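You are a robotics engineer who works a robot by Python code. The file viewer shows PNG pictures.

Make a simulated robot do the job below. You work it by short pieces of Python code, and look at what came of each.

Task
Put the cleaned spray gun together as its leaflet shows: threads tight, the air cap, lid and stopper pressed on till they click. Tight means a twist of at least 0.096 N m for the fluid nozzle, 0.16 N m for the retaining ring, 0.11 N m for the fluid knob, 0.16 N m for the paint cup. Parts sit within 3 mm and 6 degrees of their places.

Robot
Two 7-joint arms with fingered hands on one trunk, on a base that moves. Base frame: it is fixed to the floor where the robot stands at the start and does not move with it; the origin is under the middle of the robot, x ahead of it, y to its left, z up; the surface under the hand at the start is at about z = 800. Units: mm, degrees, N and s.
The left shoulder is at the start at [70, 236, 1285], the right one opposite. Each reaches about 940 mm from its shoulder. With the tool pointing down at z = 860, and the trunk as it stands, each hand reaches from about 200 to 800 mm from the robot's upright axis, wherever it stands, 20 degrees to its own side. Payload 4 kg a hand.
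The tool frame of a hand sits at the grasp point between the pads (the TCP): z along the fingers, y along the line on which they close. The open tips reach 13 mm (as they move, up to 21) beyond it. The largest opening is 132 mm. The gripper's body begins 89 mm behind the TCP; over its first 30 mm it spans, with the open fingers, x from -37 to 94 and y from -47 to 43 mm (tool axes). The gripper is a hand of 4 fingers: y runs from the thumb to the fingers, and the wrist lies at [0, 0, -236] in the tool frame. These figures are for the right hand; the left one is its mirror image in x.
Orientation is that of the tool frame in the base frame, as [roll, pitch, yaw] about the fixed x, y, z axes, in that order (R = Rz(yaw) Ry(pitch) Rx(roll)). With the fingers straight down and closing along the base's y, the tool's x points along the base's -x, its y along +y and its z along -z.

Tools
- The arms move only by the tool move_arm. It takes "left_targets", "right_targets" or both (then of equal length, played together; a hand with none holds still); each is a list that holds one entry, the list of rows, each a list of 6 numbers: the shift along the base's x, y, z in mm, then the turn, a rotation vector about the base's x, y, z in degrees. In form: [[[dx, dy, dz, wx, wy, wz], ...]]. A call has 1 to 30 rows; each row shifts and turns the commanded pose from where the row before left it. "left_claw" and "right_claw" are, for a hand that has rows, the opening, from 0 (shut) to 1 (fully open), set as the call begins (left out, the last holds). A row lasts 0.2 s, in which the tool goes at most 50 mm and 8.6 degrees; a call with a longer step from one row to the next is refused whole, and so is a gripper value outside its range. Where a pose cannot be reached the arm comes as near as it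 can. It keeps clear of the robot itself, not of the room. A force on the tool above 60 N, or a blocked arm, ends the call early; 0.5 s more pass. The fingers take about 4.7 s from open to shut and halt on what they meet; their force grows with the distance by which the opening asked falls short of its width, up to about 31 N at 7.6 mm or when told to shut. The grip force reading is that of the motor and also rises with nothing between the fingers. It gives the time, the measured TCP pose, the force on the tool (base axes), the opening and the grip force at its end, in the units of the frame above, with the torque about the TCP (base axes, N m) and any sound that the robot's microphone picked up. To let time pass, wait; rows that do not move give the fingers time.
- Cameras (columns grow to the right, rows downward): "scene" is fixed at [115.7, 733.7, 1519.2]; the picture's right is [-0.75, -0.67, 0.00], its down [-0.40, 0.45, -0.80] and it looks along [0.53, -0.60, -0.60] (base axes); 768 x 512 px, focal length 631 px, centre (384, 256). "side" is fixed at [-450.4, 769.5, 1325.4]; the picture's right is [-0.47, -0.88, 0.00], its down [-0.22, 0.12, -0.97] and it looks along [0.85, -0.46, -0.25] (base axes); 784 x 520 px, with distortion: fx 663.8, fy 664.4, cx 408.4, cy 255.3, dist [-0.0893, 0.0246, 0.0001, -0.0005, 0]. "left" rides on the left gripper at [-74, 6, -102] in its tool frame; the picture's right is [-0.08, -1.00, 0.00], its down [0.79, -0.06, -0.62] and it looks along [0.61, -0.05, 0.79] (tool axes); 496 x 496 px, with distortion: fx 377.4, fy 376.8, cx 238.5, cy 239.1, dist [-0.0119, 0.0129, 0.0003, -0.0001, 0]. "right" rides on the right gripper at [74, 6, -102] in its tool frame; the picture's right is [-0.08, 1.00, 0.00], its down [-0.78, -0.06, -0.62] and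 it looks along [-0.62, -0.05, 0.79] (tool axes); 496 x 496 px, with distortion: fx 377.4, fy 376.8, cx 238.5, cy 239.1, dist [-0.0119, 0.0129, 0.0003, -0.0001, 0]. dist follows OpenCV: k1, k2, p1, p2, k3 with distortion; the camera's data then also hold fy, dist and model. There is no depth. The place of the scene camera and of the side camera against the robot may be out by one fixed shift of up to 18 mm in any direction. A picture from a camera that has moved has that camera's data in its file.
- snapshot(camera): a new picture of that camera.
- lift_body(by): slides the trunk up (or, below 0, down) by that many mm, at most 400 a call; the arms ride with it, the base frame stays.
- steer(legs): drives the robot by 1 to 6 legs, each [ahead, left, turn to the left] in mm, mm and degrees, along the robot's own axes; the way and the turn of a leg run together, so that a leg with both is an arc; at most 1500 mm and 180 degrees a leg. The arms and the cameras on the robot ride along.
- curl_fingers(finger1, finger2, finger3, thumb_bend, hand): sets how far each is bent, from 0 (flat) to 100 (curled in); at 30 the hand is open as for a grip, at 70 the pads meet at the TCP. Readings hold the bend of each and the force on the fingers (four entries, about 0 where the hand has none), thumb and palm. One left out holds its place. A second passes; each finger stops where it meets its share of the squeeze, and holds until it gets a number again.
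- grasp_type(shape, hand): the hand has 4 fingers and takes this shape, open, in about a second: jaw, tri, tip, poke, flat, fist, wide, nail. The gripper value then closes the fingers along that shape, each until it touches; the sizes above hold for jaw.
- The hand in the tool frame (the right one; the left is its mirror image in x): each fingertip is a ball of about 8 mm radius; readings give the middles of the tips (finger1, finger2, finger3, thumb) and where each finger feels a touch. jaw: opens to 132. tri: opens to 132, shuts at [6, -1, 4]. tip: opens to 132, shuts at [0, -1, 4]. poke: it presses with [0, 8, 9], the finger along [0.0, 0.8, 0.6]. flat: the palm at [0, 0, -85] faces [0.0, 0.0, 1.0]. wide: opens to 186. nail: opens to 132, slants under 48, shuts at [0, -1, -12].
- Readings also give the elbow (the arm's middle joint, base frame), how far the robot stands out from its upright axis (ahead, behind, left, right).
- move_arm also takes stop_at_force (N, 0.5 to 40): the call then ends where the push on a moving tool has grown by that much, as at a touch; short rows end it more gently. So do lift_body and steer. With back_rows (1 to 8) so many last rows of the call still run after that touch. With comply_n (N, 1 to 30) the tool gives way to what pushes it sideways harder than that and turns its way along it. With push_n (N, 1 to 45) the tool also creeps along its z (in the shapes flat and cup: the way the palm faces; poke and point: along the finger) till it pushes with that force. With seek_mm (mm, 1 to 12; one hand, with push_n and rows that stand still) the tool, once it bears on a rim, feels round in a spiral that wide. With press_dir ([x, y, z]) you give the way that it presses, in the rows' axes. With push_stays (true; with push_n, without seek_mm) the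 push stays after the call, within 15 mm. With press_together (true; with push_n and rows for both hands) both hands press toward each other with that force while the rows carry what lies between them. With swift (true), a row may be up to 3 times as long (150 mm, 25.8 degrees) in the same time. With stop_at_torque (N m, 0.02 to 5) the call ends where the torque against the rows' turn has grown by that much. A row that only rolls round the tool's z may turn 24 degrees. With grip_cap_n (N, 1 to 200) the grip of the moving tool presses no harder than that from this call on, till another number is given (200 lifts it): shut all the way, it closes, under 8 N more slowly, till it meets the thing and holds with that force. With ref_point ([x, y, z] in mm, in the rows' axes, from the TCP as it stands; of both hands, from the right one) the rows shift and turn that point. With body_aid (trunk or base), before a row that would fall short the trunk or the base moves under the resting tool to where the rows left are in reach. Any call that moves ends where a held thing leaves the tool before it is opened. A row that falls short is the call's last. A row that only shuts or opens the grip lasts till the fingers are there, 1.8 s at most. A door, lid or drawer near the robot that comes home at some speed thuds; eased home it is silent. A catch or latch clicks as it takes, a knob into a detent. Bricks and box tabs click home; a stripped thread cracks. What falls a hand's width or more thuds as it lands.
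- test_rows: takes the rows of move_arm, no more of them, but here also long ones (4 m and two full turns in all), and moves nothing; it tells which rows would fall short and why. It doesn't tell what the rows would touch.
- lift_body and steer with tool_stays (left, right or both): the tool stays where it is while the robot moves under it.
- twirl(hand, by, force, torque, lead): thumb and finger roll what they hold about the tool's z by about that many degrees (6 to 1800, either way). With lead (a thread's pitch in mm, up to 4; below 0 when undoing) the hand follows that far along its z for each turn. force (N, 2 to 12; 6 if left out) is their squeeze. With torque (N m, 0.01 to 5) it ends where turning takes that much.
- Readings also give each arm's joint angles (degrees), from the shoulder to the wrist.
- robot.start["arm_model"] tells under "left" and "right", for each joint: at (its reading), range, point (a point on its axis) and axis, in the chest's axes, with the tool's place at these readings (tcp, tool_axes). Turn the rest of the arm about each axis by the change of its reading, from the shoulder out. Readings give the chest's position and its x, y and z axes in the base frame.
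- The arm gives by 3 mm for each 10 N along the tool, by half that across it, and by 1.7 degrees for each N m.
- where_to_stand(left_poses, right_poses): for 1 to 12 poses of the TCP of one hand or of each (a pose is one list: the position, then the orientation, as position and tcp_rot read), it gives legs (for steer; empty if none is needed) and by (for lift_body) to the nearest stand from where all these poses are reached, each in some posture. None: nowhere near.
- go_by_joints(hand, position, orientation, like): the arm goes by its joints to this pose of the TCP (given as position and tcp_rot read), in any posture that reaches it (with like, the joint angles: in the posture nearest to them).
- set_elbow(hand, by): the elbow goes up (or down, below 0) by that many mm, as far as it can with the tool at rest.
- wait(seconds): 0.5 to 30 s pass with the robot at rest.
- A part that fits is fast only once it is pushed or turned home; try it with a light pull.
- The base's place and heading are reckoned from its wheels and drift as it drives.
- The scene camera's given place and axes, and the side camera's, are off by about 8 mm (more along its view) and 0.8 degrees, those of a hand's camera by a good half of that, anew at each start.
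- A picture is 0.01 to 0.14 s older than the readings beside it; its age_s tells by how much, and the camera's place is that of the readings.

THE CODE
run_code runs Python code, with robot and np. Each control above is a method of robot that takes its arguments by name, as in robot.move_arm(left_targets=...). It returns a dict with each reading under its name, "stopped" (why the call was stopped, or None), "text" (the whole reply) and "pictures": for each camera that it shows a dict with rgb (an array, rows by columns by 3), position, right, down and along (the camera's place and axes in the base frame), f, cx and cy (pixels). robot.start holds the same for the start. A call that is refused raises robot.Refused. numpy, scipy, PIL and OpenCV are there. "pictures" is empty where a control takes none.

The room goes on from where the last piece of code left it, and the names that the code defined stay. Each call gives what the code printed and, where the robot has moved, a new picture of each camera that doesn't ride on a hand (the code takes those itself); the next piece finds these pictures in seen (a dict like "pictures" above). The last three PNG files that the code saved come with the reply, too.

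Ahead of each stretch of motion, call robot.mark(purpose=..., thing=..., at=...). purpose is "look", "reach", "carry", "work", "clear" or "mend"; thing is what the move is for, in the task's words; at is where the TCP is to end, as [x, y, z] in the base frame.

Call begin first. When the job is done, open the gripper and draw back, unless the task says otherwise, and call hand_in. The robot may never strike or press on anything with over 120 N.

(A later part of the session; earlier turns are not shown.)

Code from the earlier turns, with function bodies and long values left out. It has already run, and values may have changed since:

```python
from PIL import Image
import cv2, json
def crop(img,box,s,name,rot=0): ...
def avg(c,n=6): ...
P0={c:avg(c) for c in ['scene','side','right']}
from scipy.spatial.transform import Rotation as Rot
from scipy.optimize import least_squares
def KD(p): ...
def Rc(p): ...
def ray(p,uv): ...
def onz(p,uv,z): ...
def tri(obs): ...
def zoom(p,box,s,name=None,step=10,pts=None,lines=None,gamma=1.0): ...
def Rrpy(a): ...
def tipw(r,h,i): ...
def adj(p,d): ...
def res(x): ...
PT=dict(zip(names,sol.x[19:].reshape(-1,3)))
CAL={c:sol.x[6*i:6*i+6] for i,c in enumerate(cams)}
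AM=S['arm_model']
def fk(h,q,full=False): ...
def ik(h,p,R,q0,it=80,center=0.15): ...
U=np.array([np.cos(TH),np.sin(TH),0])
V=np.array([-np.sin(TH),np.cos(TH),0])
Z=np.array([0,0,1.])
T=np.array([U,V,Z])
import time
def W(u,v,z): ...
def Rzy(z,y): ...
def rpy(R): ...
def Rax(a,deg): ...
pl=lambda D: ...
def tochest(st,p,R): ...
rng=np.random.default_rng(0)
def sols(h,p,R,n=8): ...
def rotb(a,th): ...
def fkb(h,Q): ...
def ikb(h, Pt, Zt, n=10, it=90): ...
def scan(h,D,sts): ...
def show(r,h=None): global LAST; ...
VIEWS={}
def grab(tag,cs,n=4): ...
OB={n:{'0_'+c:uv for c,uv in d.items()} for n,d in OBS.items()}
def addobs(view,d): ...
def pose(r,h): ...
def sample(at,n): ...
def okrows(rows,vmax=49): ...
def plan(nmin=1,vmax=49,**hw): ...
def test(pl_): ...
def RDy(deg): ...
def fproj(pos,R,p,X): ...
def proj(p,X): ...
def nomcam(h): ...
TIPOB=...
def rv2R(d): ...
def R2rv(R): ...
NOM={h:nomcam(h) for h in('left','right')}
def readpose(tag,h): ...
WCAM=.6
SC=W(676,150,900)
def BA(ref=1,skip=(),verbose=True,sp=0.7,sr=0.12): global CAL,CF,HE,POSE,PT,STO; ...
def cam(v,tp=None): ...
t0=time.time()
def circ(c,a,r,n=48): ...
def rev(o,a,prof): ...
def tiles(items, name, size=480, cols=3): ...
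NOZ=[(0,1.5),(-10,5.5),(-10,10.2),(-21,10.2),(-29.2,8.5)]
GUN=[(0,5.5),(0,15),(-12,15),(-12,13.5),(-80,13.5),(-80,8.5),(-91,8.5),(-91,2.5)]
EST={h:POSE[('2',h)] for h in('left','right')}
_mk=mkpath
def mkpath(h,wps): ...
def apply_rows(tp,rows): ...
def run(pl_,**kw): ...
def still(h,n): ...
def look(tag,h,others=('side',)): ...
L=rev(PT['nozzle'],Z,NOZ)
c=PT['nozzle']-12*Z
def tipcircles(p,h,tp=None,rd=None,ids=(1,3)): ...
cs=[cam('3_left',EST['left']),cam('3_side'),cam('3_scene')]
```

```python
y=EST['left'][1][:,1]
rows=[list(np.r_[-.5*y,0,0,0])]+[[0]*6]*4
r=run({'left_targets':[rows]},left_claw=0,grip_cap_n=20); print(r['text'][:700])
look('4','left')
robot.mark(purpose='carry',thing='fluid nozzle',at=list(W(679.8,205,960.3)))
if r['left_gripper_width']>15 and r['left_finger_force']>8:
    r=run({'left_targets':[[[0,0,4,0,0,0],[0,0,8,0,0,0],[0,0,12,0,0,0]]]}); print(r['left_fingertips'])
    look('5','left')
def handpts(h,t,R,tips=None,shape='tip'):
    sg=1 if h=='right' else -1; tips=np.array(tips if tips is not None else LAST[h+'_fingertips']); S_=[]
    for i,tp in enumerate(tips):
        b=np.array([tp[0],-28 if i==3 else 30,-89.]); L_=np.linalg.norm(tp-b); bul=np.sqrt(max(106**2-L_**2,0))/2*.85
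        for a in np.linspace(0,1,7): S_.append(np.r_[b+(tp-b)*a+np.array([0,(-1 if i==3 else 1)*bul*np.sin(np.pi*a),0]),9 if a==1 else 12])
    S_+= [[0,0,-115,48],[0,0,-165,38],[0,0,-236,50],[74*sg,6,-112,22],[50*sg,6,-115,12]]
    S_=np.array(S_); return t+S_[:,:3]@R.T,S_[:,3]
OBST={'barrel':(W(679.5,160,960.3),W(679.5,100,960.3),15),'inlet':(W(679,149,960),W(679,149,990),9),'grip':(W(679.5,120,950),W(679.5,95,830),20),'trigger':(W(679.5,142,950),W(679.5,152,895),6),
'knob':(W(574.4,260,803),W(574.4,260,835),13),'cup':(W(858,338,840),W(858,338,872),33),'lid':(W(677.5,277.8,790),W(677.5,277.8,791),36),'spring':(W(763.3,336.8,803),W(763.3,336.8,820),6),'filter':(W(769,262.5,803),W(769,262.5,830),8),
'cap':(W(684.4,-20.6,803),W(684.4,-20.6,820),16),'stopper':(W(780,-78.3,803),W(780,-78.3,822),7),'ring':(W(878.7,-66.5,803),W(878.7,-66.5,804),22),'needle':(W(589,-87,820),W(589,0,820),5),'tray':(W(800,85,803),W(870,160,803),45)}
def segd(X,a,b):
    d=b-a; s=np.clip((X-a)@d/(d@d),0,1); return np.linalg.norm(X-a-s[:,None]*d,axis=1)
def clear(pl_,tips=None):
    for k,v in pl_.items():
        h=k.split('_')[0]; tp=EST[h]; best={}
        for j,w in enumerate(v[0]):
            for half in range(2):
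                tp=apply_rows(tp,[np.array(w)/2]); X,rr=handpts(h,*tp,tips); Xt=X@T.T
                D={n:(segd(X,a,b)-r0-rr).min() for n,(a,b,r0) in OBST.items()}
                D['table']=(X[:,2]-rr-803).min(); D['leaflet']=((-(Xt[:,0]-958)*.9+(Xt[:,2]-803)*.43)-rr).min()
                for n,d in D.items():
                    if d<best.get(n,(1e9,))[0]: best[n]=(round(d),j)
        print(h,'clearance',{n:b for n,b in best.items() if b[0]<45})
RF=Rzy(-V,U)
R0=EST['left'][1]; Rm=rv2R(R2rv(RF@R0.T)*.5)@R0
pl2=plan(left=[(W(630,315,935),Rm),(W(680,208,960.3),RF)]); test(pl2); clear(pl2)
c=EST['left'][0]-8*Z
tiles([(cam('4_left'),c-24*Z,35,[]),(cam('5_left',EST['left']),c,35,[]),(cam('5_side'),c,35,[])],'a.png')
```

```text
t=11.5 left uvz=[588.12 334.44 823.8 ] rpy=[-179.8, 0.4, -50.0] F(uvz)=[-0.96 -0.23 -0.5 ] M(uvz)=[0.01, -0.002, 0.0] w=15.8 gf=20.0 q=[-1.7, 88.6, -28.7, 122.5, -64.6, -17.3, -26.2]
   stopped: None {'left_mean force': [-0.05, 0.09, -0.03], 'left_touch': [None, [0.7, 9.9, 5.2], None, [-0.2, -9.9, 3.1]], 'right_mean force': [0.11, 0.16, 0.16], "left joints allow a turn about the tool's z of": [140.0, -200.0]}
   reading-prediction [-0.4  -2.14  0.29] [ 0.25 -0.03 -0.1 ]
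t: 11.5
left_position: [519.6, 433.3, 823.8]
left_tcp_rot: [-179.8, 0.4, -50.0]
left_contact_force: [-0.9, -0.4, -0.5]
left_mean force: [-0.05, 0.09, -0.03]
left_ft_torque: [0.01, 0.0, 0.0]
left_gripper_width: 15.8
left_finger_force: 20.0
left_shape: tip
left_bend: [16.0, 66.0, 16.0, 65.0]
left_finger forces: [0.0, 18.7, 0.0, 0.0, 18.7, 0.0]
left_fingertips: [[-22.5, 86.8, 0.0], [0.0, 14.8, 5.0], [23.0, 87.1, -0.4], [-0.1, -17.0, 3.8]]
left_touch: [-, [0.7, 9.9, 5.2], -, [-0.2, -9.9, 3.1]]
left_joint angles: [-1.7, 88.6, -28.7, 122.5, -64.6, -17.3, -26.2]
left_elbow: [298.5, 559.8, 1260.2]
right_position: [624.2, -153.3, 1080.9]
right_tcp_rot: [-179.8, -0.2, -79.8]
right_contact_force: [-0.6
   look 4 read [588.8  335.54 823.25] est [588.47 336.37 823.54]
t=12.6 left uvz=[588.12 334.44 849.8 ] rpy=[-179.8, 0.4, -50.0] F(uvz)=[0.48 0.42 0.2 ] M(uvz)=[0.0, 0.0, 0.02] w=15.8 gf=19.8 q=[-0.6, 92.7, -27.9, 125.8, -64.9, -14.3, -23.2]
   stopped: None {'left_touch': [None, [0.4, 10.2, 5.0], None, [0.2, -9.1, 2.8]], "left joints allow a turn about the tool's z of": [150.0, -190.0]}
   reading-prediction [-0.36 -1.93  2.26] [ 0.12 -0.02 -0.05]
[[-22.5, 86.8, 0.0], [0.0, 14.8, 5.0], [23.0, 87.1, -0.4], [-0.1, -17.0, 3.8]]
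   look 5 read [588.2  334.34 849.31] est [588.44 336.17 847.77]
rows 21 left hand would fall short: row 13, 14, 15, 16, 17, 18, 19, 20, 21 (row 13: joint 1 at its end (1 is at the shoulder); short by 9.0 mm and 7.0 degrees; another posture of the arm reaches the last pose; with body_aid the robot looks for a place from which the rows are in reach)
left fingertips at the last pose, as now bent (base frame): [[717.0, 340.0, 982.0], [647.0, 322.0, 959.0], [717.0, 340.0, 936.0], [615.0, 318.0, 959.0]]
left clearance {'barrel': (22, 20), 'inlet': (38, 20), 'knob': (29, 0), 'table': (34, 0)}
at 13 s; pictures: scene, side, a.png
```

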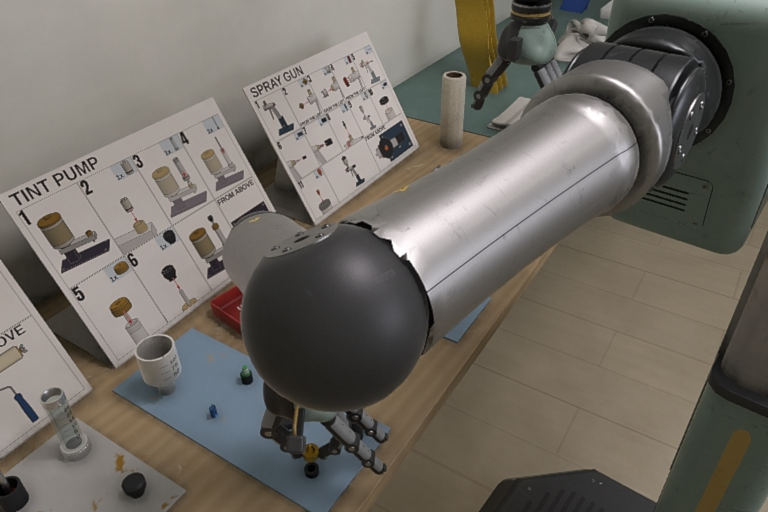

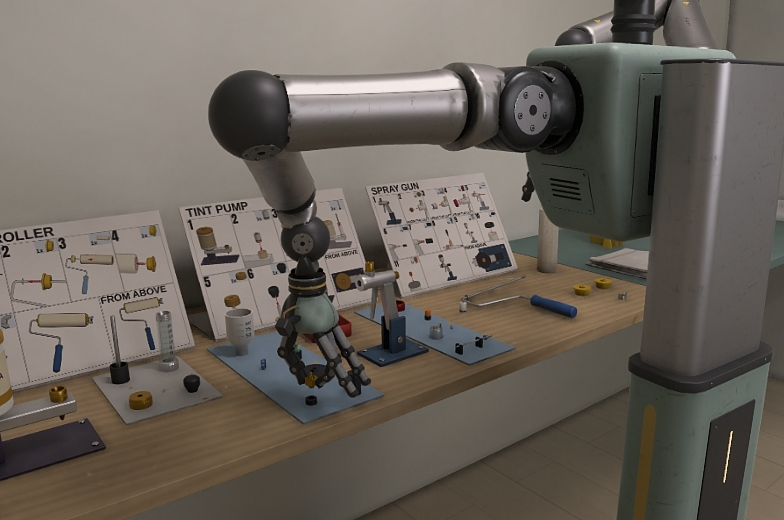

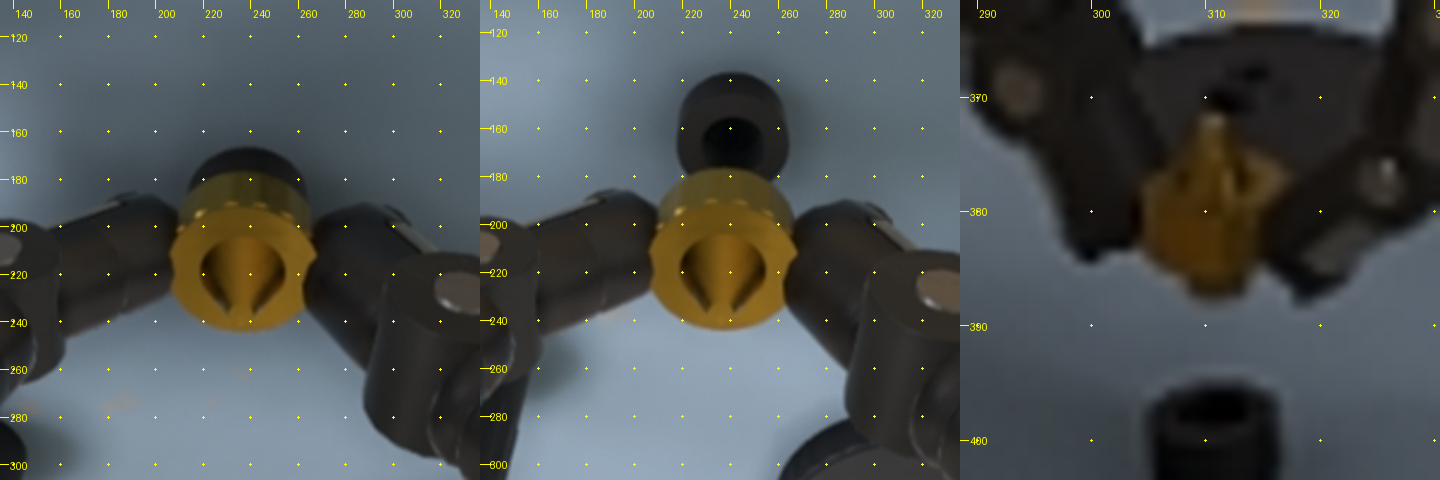

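```python
def Rtr(tilt,yaw,h='left'):
    # tilt from straight down toward the gun (left: toward -v, right: toward +v), with the roll of RDy(yaw)
    return Rax(U,-tilt if h=='left' else tilt)@RDy(yaw)
print(np.round(T@Rtr(90,270),2))
def chestpose(p,R,r=None):
    r=r or LAST; A=np.array(r['chest axes']); return A@(p-np.array(r['chest position'])),A@R
def postures(h,p,R,n=300):
    pc,Rc_=chestpose(p,R); rg=np.array(AM[h]['range']); out=[]
    for k in range(n):
        q,e,m=ik(h,pc,Rc_,rg.mean(1)+rng.uniform(-.45,.45,7)*(rg[:,1]-rg[:,0]),40,center=0)
        if e<1:
            el=T@(np.array(LAST['chest axes']).T@fk(h,q,True)[2][3]+LAST['chest position']); out.append(np.r_[q,el])
    out=np.array(out); return out[np.argsort(out[:,0])]
o=postures('left',W(680,208,960),RF,120); print(o[::max(1,len(o)//14)].round())
pl2=plan(left=[(W(605,330,900),Rtr(22,158)),(W(635,310,940),Rtr(45,195)),(W(665,270,957),Rtr(68,233)),(W(680,208,960.3),RF)]); test(pl2); clear(pl2)
```

```text
[[ 0.  1. -0.]
 [ 0.  0. -1.]
 [-1.  0. -0.]]
[[  15.   74.  -44.   83.  -45.   77.  105.  417.  475. 1177.]
 [  16.   67.  -35.   76.  -75.   73.   83.  430.  459. 1146.]
 [  16.   64.  -32.   73.  -84.   70.   77.  435.  452. 1133.]
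 [  16.   64.  -32.   73.  -84.   70.   77.  435.  452. 1133.]
 [  16.   64.  -32.   73.  -84.   70.   77.  435.  452. 1133.]
 [  16.   64.  -32.   73.  -84.   70.   77.  435.  452. 1134.]
 [  19.   77.  -55.   86.  -21.   79.  122.  415.  481. 1194.]
 [  25.   79.  -66.   87.   -6.   79.  133.  418.  483. 1203.]
 [  37.   79.  -84.   87.   13.   79.  146.  426.  482. 1210.]
 [  55.   75. -113.   82.   50.   77.  172.  453.  473. 1208.]
 [  60.   71. -125.   77.   71.   74. -172.  475.  462. 1200.]
 [  60.   71. -125.   77.   72.   74. -172.  476.  462. 1200.]
 [  60.   71. -125.   77.   72.   74. -172.  476.  461. 1200.]
 [  60.   71. -125.   77.   72.   74. -172.  476.  461. 1200.]
 [  60.   71. -125.   77.   72.   74. -172.  476.  461. 1200.]
 [  63.   67. -133.   73.   84.   70. -163.  492.  452. 1194.]]
rows 23 every row is in reach
left fingertips at the last pose, as now bent (base frame): [[717.0, 340.0, 982.0], [647.0, 322.0, 959.0], [717.0, 340.0, 936.0], [615.0, 319.0, 959.0]]
left clearance {'barrel': (22, 22), 'inlet': (38, 22), 'knob': (28, 1), 'table': (33, 0)}
at 13 s; pictures: scene, side
```

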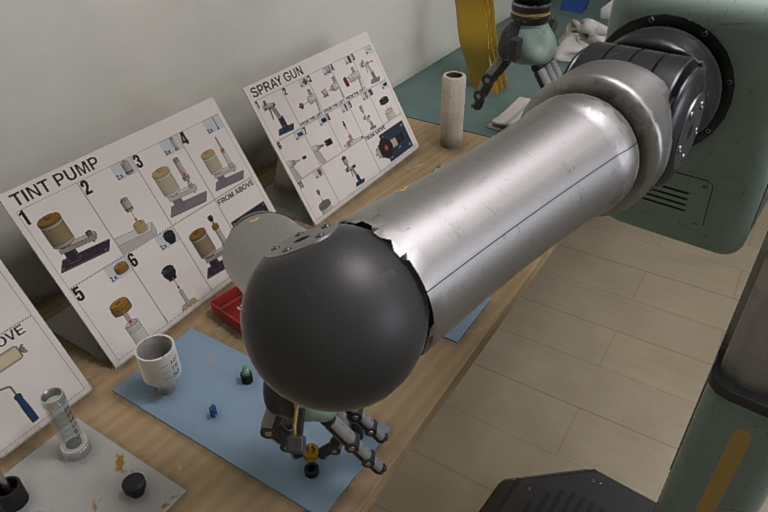

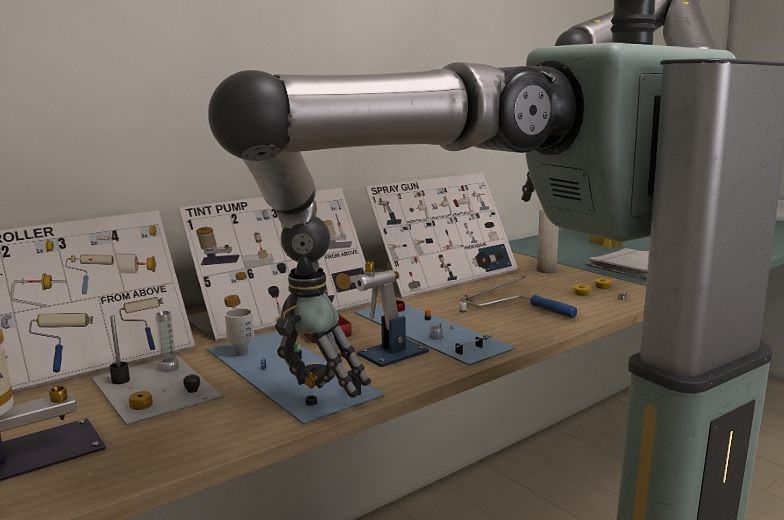

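```python
r=run(pl2); print(r['left_fingertips'])
look('6','left',('side','scene','right'))
GUN=[(0,5.5),(0,14),(-12,14),(-77,12),(-86,7),(-86,2.5)]
def gunL(): return rev(PT['front'],V,GUN)+rev(PT['inlet'],Z,[(0,5.3),(0,8),(-17,8)])
NOZT=[(-9,1.5),(1,5.5),(1,10.8),(11,10.8),(19,5)]
def held(h,prof,off=(0,-.6),tp=None):
    t,R=tp or EST[h]; return rev(t+R@np.r_[off,0],R[:,2],prof)
p=cam('6_left',EST['left'])
zoom(p,(0,0,496,496),3,'a.png',step=20,lines=[proj(p,l) for l in gunL()+held('left',NOZT)])
c=W(680,190,960)
tiles([(cam(v),c,45,l) for l in(gunL()+held('left',NOZT),[]) for v in['6_side','6_scene','6_right']],'b.png')
```

```text
t=17.4 left uvz=[677.3  208.35 958.8 ] rpy=[-127.4, 89.9, 152.6] F(uvz)=[-0.57  0.2   0.4 ] M(uvz)=[0.007, 0.039, 0.0] w=15.9 gf=20.1 q=[13.9, 68.7, -34.6, 78.6, -69.6, 73.4, 87.1]
   stopped: None {'left_touch': [None, [-0.2, 9.8, 4.9], None, [0.1, -9.7, 3.0]], "left joints allow a turn about the tool's z of": [360.0, -90.0]}
   reading-prediction [-2.7   0.35 -1.5 ] [ 0.06  0.08 -0.2 ]
[[-22.5, 86.8, 0.0], [0.0, 14.8, 5.0], [23.0, 87.1, -0.4], [-0.1, -17.0, 3.8]]
   look 6 read [677.95 208.7  960.19] est [679.06 208.12 959.77]
at 17 s; pictures: scene, side, a.png, b.png
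```

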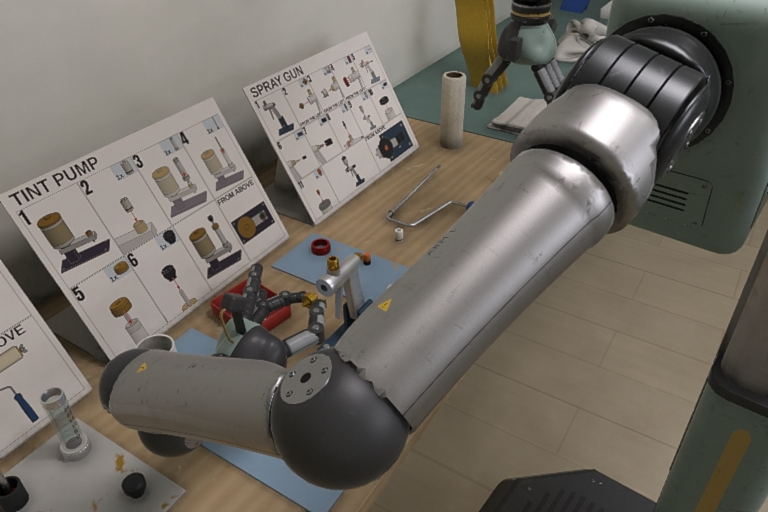

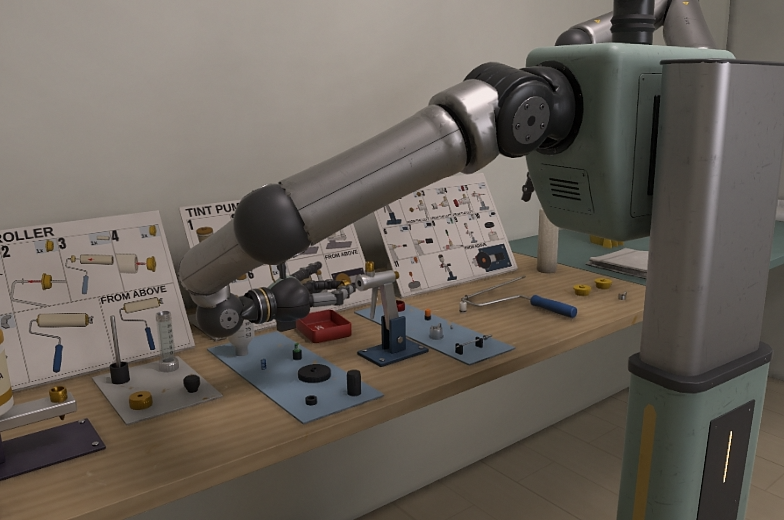

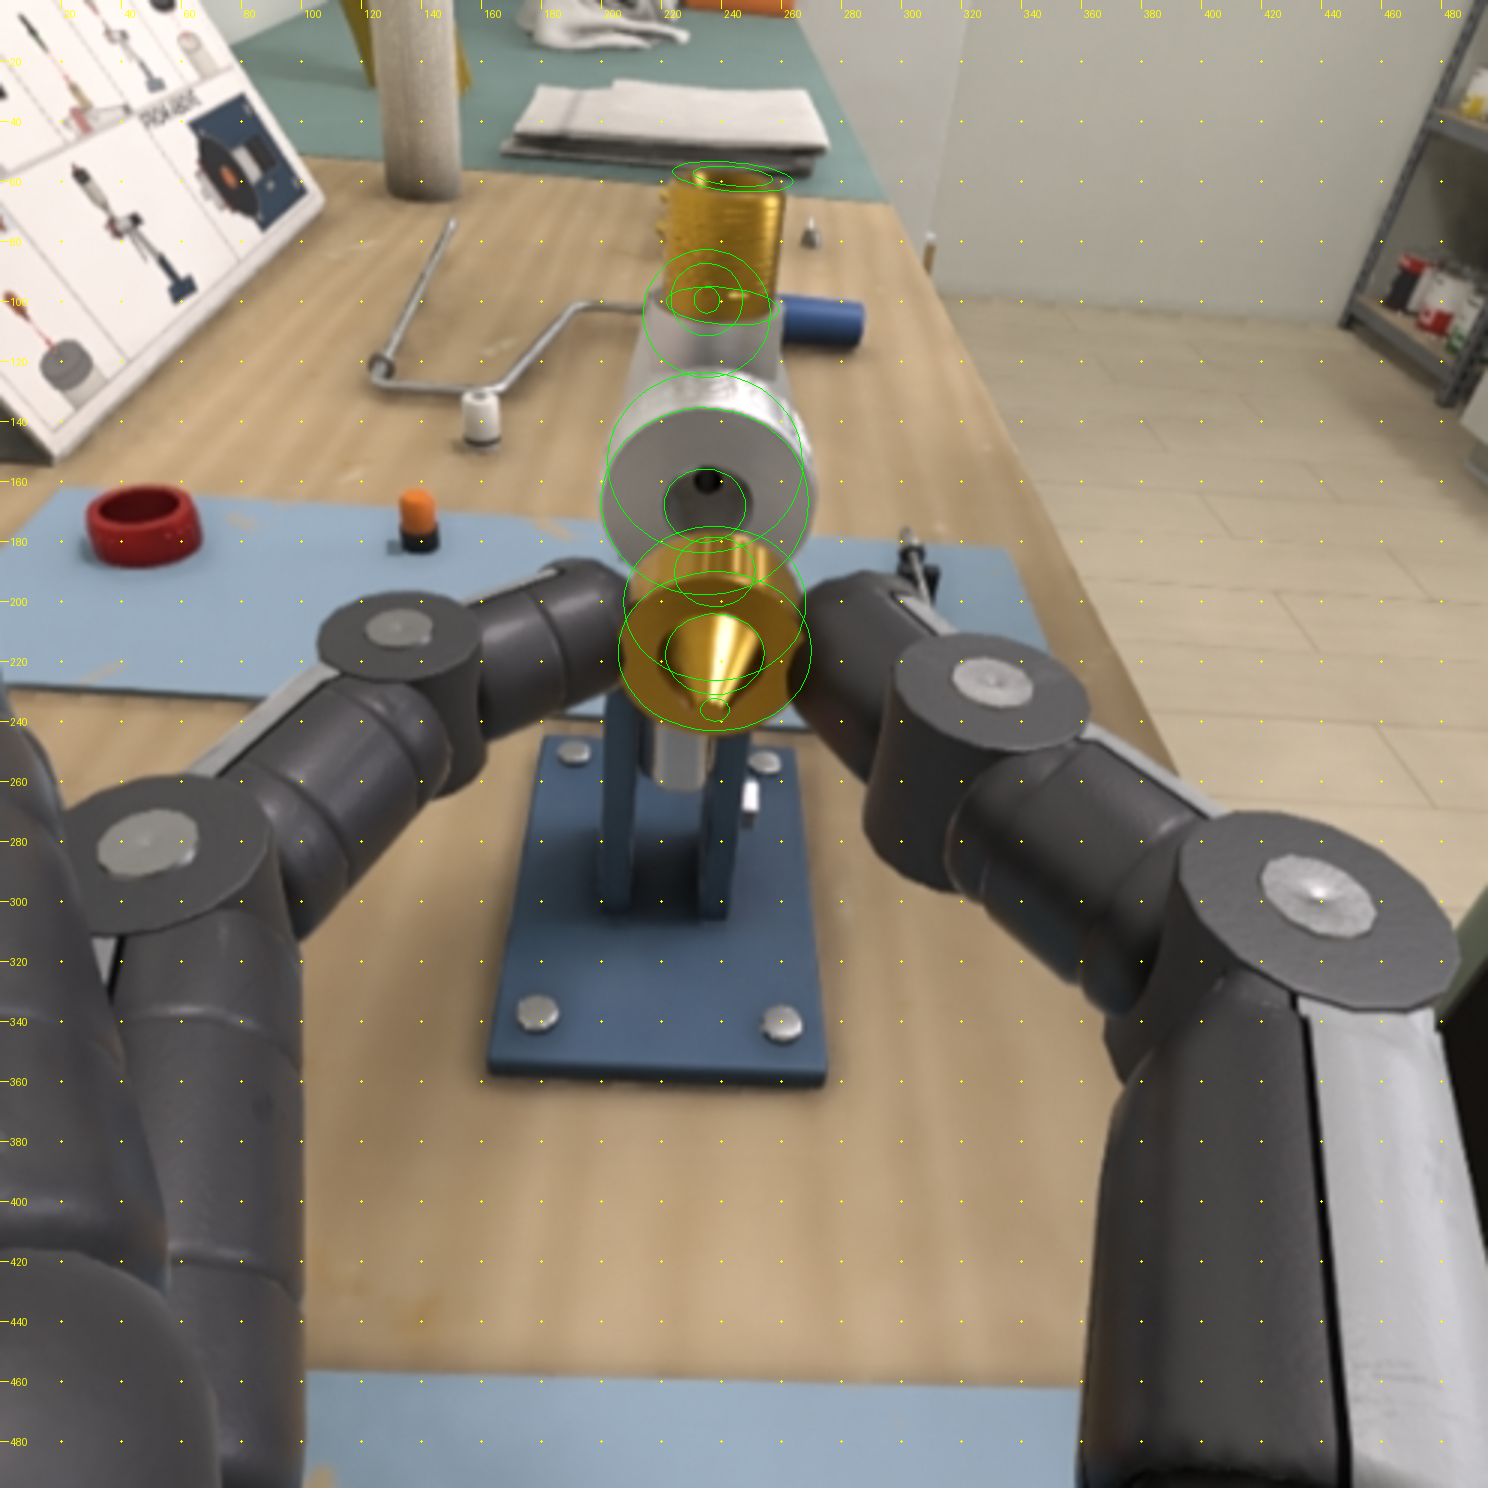

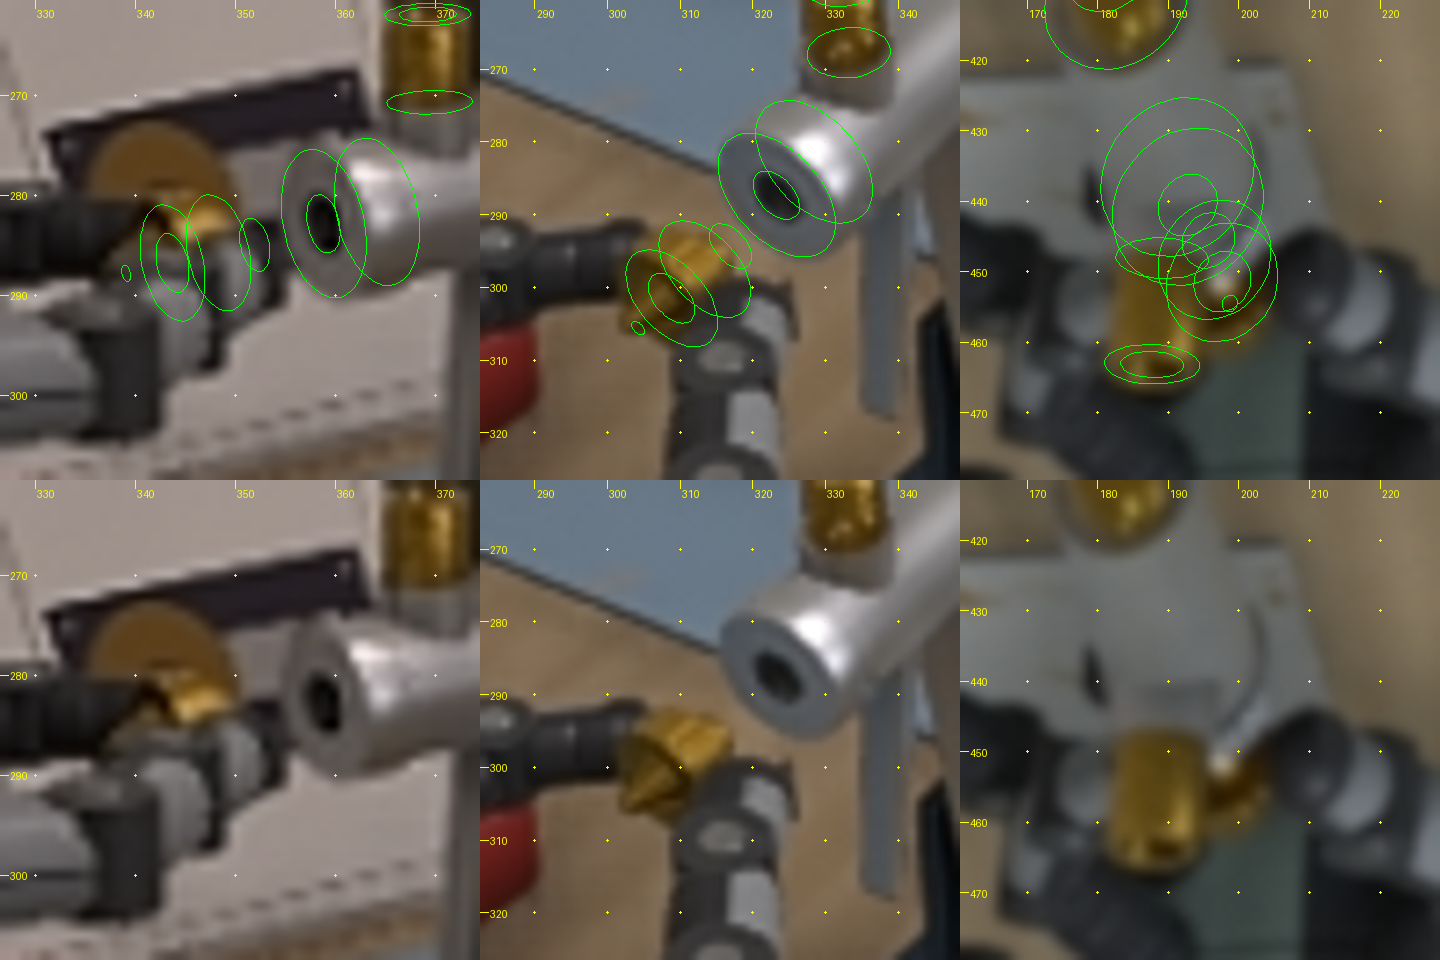

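```python
addobs('6_left',{'front':(235.8,167.8),'inlet':(241.8,58.8),'s_fl':(178.5,336.8),'s_nl':(260.2,340.5),'s_fr':(190.8,249.8),'s_nr':(254.5,253.5),'ring':(46.5,168.2),'stopper':(138.2,164.8),'rm_fr':(19.8,161.8),'rm_nr':(335.5,182.5),'needle_r':(301.5,176.5)})
addobs('3_left',{'nozzle':(239.9,236.5)})
TIPOB+=[('3_left','left',1,(165.5,207.3),1.2),('3_left','left',3,(311.3,217.5),1.2)]
BA()
p=cam('6_left')
tiles([(p,PT['front']+5*Z,42,gunL()),(p,PT['front']+5*Z,42,[])],'a.png',size=740)
```

```text
tip 2_left left 1 [0.25 1.43]
  tip 2_left left 3 [ 0.39 -1.22]
cost 41.085170628549434 179 mat z 803.6814194822699 0.653304919337172
[[-8.38 -2.39 -7.71  0.01 -0.93  0.86]
 [ 5.72 -3.6  -6.19  0.26 -0.2   0.04]
 [ 1.84 -0.75 -0.92  0.22  0.02 -0.04]
 [-3.22  0.27  0.88 -0.39 -0.48  0.16]]
sd [0.43 0.3  0.54 0.09 0.09 0.09 1.08 1.25 1.19 0.14 0.13 0.13]
{0: array([-1.74,  0.35,  0.25]), 1: array([0., 0., 0.])}
('0', 'left') [-0.03 -0.14 -0.13] [-0. -0.  0.] tcp [ 445.77  275.97 1220.58]
('0', 'right') [0.01 0.14 0.14] [ 0.06  0.01 -0.  ] tcp [ 550.35  -98.11 1230.83]
('1', 'left') [ 0.   -0.   -0.16] [ 0.04 -0.03 -0.08] tcp [ 667.    240.25 1220.36]
('1', 'right') [-0.03 -0.19  0.02] [-0.05  0.   -0.  ] tcp [ 803.3  -123.74 1230.62]
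('2', 'left') [-0.06 -0.19  0.16] [-0.02 -0.    0.05] tcp [587.38 336.99 893.51]
('2', 'right') [0.06 0.07 0.02] [ 0.05  0.01 -0.01] tcp [ 587.34 -261.21 1081.19]
('3', 'left') [-0.64 -0.05 -0.22] [ 0. -0.  0.] tcp [587.88 335.45 822.88]
('6', 'left') [0.69 0.4  0.21] [ 0.01  0.02 -0.05] tcp [678.65 209.11 960.4 ]
{'rm_fr': [930.0, -107.9, 803.7], 'rm_fl': [929.1, 22.4, 803.7], 'rm_nr': [539.5, -108.5, 803.7], 'rm_nl': [538.9, 21.3, 803.7], 's_nr': [650.4, 48.6, 810.7], 's_nl': [650.0, 145.0, 810.8], 's_fl': [708.3, 145.1, 811.0], 'cap': [684.4, -20.8, 824.7], 'stopper': [779.8, -78.4, 826.0], 'needle_r': [589.1, -86.9, 820.5], 'ring': [878.5, -66.6, 820.2], 'bolt': [658.3, 94.4, 836.1], 'front': [679.0, 172.9, 960.6], 'inlet': [678.9, 148.9, 996.7], 'lm_fr': [929.6, 222.7, 803.7], 'lm_fl': [928.4, 382.0, 803.7], 'lm_nr': [538.9, 221.8, 803.6], 'lid': [677.3, 277.5, 819.0], 'knob': [574.3, 259.7, 843.0], 'nozzle': [588.5, 336.5, 833.0], 'spring': [763.1, 336.4, 824.0], 'filter': [768.8, 262.1, 834.1], 'cup': [858.1, 338.0, 890.5], 'gm': [708.3, 442.2, 803.6], 'lm_nl': [537.7, 381.4, 803.7], 's_fr': [708.4, 48.9, 811.2]}
at 17 s; pictures: a.png
```

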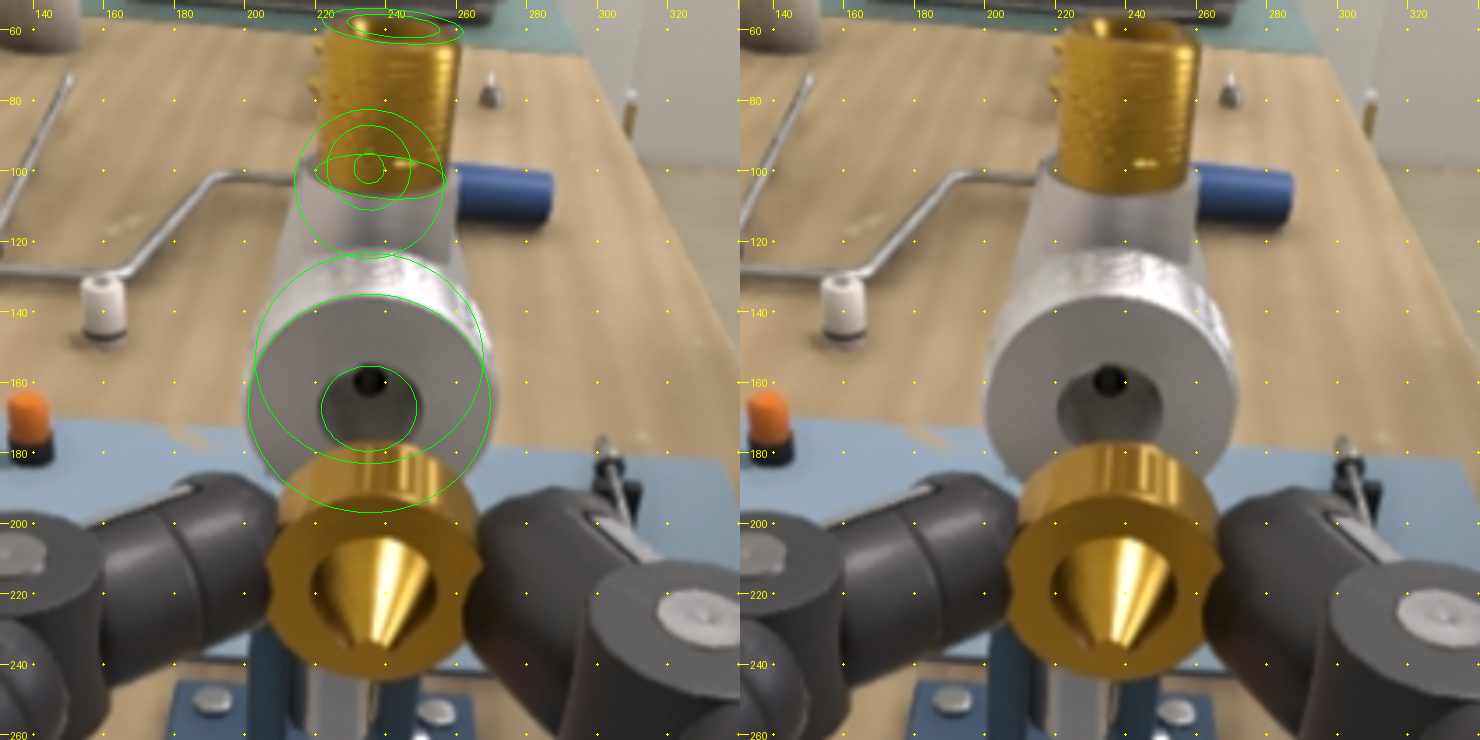

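```python
EST['left']=POSE[('6','left')]
def rowsto(h,pts,R=None):
    t,R0=EST[h]; rows=[]
    for i,p in enumerate(pts):
        w=R2rv(R@R0.T) if (i==0 and R is not None) else np.zeros(3)
        rows.append(list(map(float,np.r_[p-t,w]))); t=p
    return {h+'_targets':[rows]}
robot.mark(purpose='carry',thing='fluid nozzle',at=list(W(679.4,186,960.1)))
r=run(rowsto('left',[W(679.4,v,960.1) for v in [204.5,200,196,193,191,189.5,188,186.5,185,183.5]],RF),stop_at_force=3)
print(r['left_fingertips'])
look('7','left',('side','scene'))
def view3(tag,h,c,hs=35,L=[],name='a.png',others=('side','scene'),tp=None):
    cs=[cam(tag+'_'+h,tp)]+[cam(tag+'_'+o) for o in others]
    tiles([(p,c,hs,l) for l in ([L,[]] if L else [[]]) for p in cs],name,cols=len(cs),size=1480//max(2,len(cs)))
GUN=[(0,6),(0,14.5),(-12,14.5)]
view3('7','left',W(679,182,962),L=gunL())
```

```text
t=19.8 left uvz=[680.17 185.89 958.2 ] rpy=[58.1, 90.0, -21.5] F(uvz)=[-1.76  1.54  0.6 ] M(uvz)=[0.0, 0.0, -0.01] w=15.9 gf=20.2 q=[7.2, 65.5, -24.8, 82.2, -68.0, 68.1, 91.6]
   stopped: stopped in row 10 (left hand): the force on the tool changed by as much as was asked; the commanded pose now lies on the row's line, as far along as the tool got {'left_touch': [None, [-0.7, 10.0, 4.6], None, [0.4, -9.7, 2.4]], "left joints allow a turn about the tool's z of": [360.0, -90.0], 'stopped in row 10 (left hand)': "the force on the tool changed by as much as was asked; the commanded pose now lies on the row's line, as far along as the tool got"}
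   reading-prediction [ 0.77  2.39 -1.9 ] [-0.  -0.   0.2]
[[-22.5, 86.8, 0.0], [0.0, 14.8, 5.0], [23.0, 87.1, -0.4], [-0.1, -17.0, 3.8]]
   look 7 read [679.36 186.33 958.1 ] est [680.17 185.89 958.2 ]
at 20 s; pictures: scene, side, a.png
```

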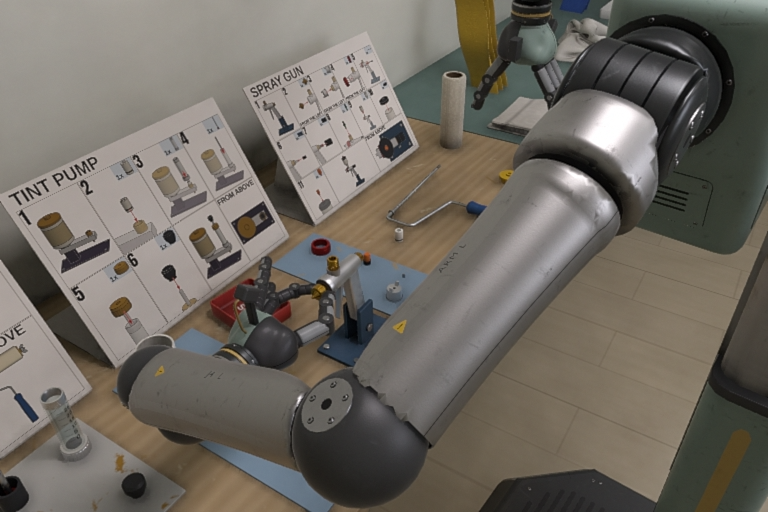

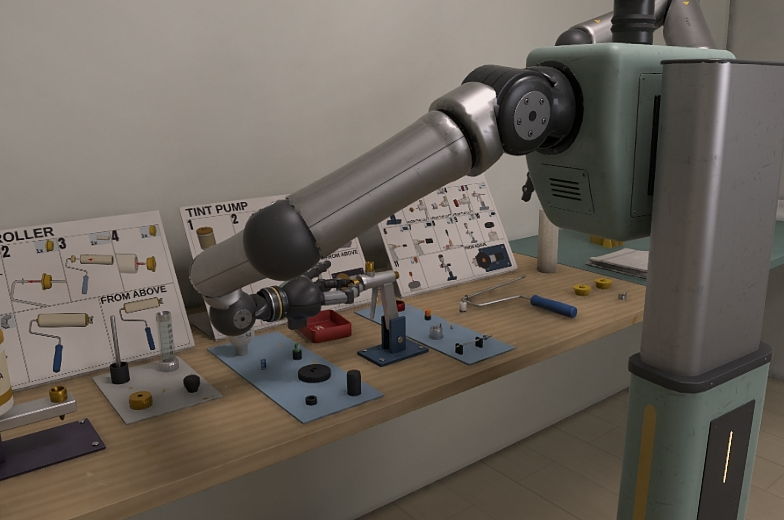

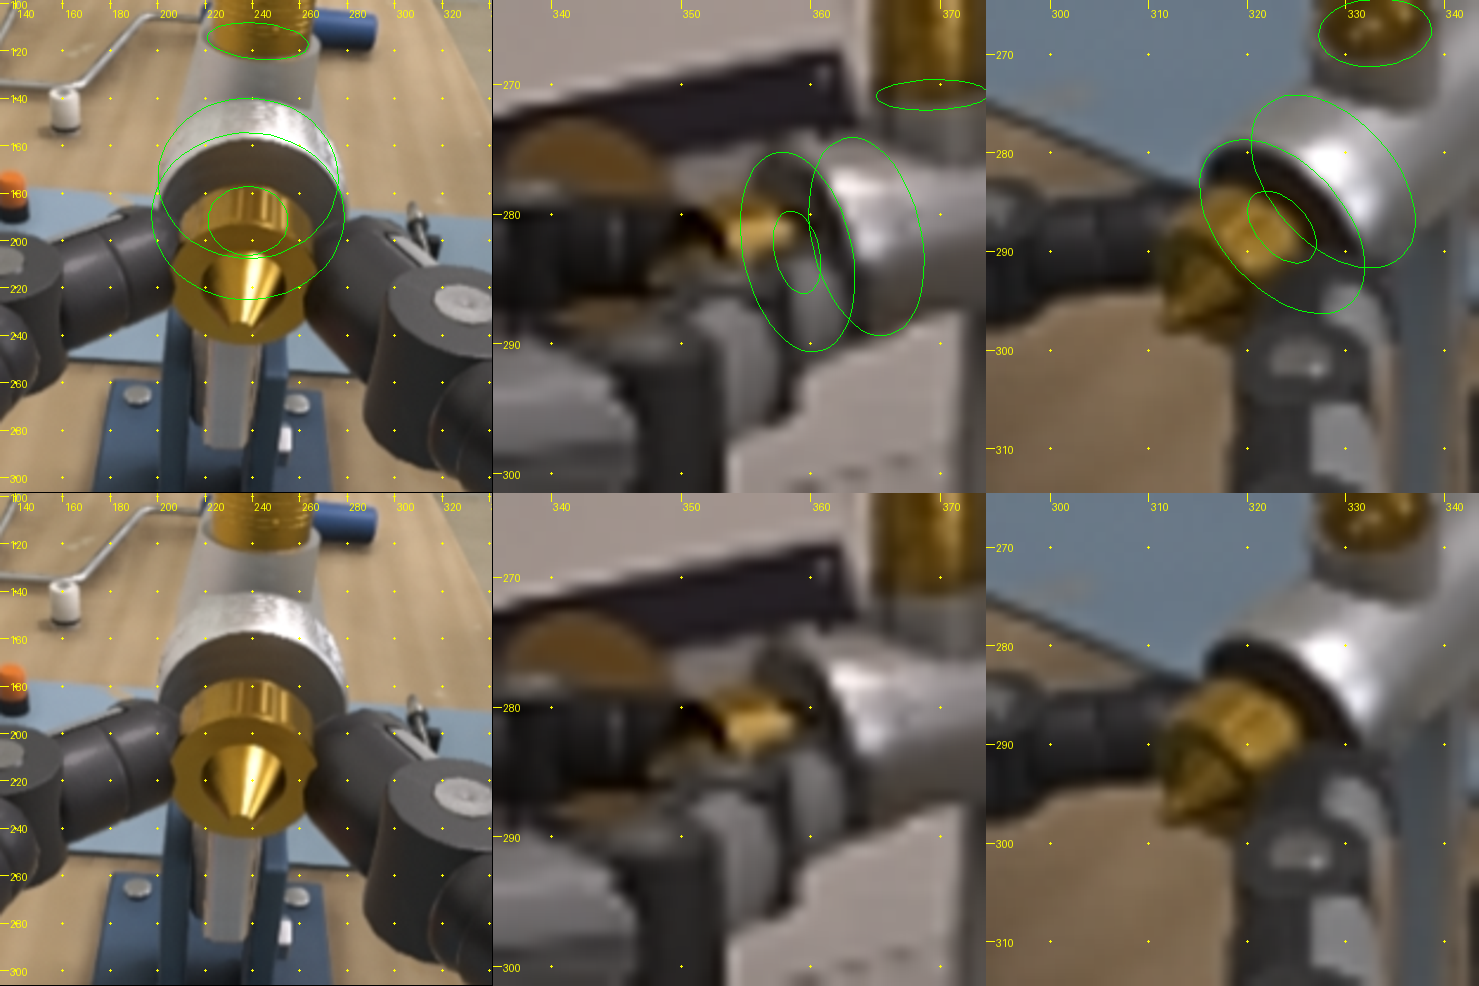

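```python
def gray(p): return cv2.cvtColor(p['rgb'],cv2.COLOR_RGB2GRAY).astype(np.float32)
def match(pr,pn,X,n,hs=10,sr=9):
    uv=proj(pn,X)[0]; c=np.round(uv).astype(int)
    if min(c)<hs+sr or c[0]>=pn['rgb'].shape[1]-hs-sr or c[1]>=pn['rgb'].shape[0]-hs-sr: return None
    g=np.stack(np.meshgrid(np.arange(-hs,hs+1),np.arange(-hs,hs+1)),-1).reshape(-1,2)+uv
    K,D=KD(pn); x=cv2.undistortPoints(g.reshape(-1,1,2).astype(float),K,D).reshape(-1,2)
    d=np.c_[x,np.ones(len(x))]@Rc(pn); o=pn['position']; Xs=o+d*(((X-o)@n)/(d@n))[:,None]
    m=proj(pr,Xs).reshape(2*hs+1,2*hs+1,2).astype(np.float32)
    if m.min()<0 or m[...,0].max()>pr['rgb'].shape[1]-1 or m[...,1].max()>pr['rgb'].shape[0]-1: return None
    tpl=cv2.remap(pr['rgb'].astype(np.float32),m[...,0],m[...,1],cv2.INTER_CUBIC)
    win=pn['rgb'][c[1]-hs-sr:c[1]+hs+sr+1,c[0]-hs-sr:c[0]+hs+sr+1].astype(np.float32)
    M=cv2.matchTemplate(win,tpl,cv2.TM_CCOEFF_NORMED); j,i=np.unravel_index(M.argmax(),M.shape)
    if min(i,j)==0 or max(i,j)==2*sr: return None
    sub=lambda a,b,c_:(a-c_)/(2*(a-2*b+c_))
    return c+np.array([i-sr+sub(*M[j,i-1:i+2]),j-sr+sub(*M[j-1:j+2,i])]),M[j,i]
def solvepose(tag,h,obs,tp0=None,sp=1.2,pr=True):
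    v=tag+'_'+h; t0,R0=tp0 or readpose(tag,h)[:2]
    X=np.array([o[1] for o in obs]); uv=np.array([o[2] for o in obs])
    def res(x): return np.r_[(proj(cam(v,(t0+x[:3],rv2R(x[3:])@R0)),X)-uv).ravel()/.4,x[:3]/sp,x[3:]/.12]
    s=least_squares(res,np.zeros(6),loss='soft_l1',f_scale=1.5); tp=(t0+s.x[:3],rv2R(s.x[3:])@R0)
    C=np.linalg.inv(s.jac.T@s.jac)[:3,:3]
    if pr: print('   located',tag,T@tp[0],'sd',np.sqrt(np.diag(T@C@T.T)),'drot',s.x[3:],{o[0]:(.4*e).round(1).tolist() for o,e in zip(obs,s.fun[:-6].reshape(-1,2))})
    POSE[(tag,h)]=tp; return tp
def locate(tag,h,ref,LM,extra=[],thr=.88):
    pr=cam(ref); pn=cam(tag+'_'+h,readpose(tag,h)[:2]); obs=list(extra)
    for n,(X,nn,hs) in LM.items():
        m=match(pr,pn,X,nn,hs)
        if m is not None and m[1]>thr: obs.append((n,X,m[0]))
    return solvepose(tag,h,obs)
def LMF():
    d={n:(PT[n],Z,9) for n in['s_nl','s_fl','s_nr','s_fr','rm_nr','rm_fr']}
    d['stopper']=(PT['stopper']-10*Z,V,13); d['inlet']=(PT['inlet']-6*Z+2*V,V,22); d['inletb']=(PT['inlet']-17*Z+6*V,V,18)
    return d
EST['left']=locate('7','left','6_left',LMF())
def rollrows(h,angs,axis=None):
    z=EST[h][1][:,2] if axis is None else axis
    return {h+'_targets':[[[0,0,0]+list(map(float,z*a)) for a in angs]]}
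robot.mark(purpose='work',thing='fluid nozzle',at=list(W(679.4,183,960.1)))
r=run(rollrows('left',[8,14]+[20]*10+[12,6,0,0],-V),push_n=3,stop_at_torque=0.13,ref_point=list(EST['left'][1]@np.array([-.4,-.4,0])))
print(r['text'][:900])
look('8','left',('side','scene'))
view3('8','left',W(679,182,962),L=gunL())
```

```text
located 7 [679.82 187.23 958.8 ] sd [0.14 0.36 0.21] drot [ 0.01 -0.01  0.02] {'s_nl': [-0.1, 0.2], 's_fl': [0.1, -0.0], 's_fr': [0.1, 0.1], 'rm_nr': [-0.0, 0.0], 'stopper': [-0.1, -0.2], 'inletb': [-0.0, -0.1]}
t=23.3 left uvz=[677.89 186.2  958.4 ] rpy=[-90.2, -29.3, -170.3] F(uvz)=[-4.01  2.55  2.9 ] M(uvz)=[0.09, -0.006, -0.09] w=15.3 gf=20.0 q=[32.0, 79.0, -75.8, 90.6, 1.7, 75.3, -103.3]
   stopped: None {'left_mean force': [-3.28, 2.41, 2.7], 'left_touch': [None, [0.0, 11.5, 8.2], None, [-0.1, -11.2, 3.4]], 'right_mean force': [-0.09, -0.11, 0.16], "left joints allow a turn about the tool's z of": [120.0, -330.0]}
   reading-prediction [-1.94 -1.03 -0.4 ] [-0.08 -0.68 -0.47]
t: 23.3
left_position: [634.2, 303.3, 958.4]
left_tcp_rot: [-90.2, -29.3, -170.3]
left_contact_force: [-4.4, 1.8, 2.9]
left_mean force: [-3.28, 2.41, 2.7]
left_ft_torque: [0.09, 0.01, -0.09]
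left_gripper_width: 15.3
left_finger_force: 20.0
left_shape: tip
left_bend: [16.0, 66.0, 16.0, 65.0]
left_finger forces: [0.1, 19.4, 0.0, 0.1, 19.4, 0.1]
left_fingertips: [[-22.5, 86.8, 0.0], [0.0, 14.8, 5.0], [23.0, 87.1, -0.4], [-0.1, -17.0, 3.8]]
left_touch: [-, [0.0, 11.5, 8.2], -, [-0.1, -11.2, 3.4]]
left_joint angles: [32.0, 79.0, -75.8, 90.6, 1.7, 75.3, -103.3]
left_elbow: [329.7, 550.0, 1205.4]
right_position: [623.9, -153.2, 1081.0]
right_tcp_rot: [-179.8, -0.3, -79.8]
right_contact_force: [-0.4, -0.4, 0.0]
right_mean force: [-0.09, -0.11, 0.16]
right_ft_torque: [0.04, -0.01, 0.01]
right_gripper_width: 131.7
right_finger_force: 0.0
right_shape: jaw
right_bend: [30.0, 30.0, 30.0, 30.0]
right_
   look 8 read [677.71 186.26 959.96] est [677.89 186.2  958.4 ]
at 23 s; pictures: scene, side, a.png
```

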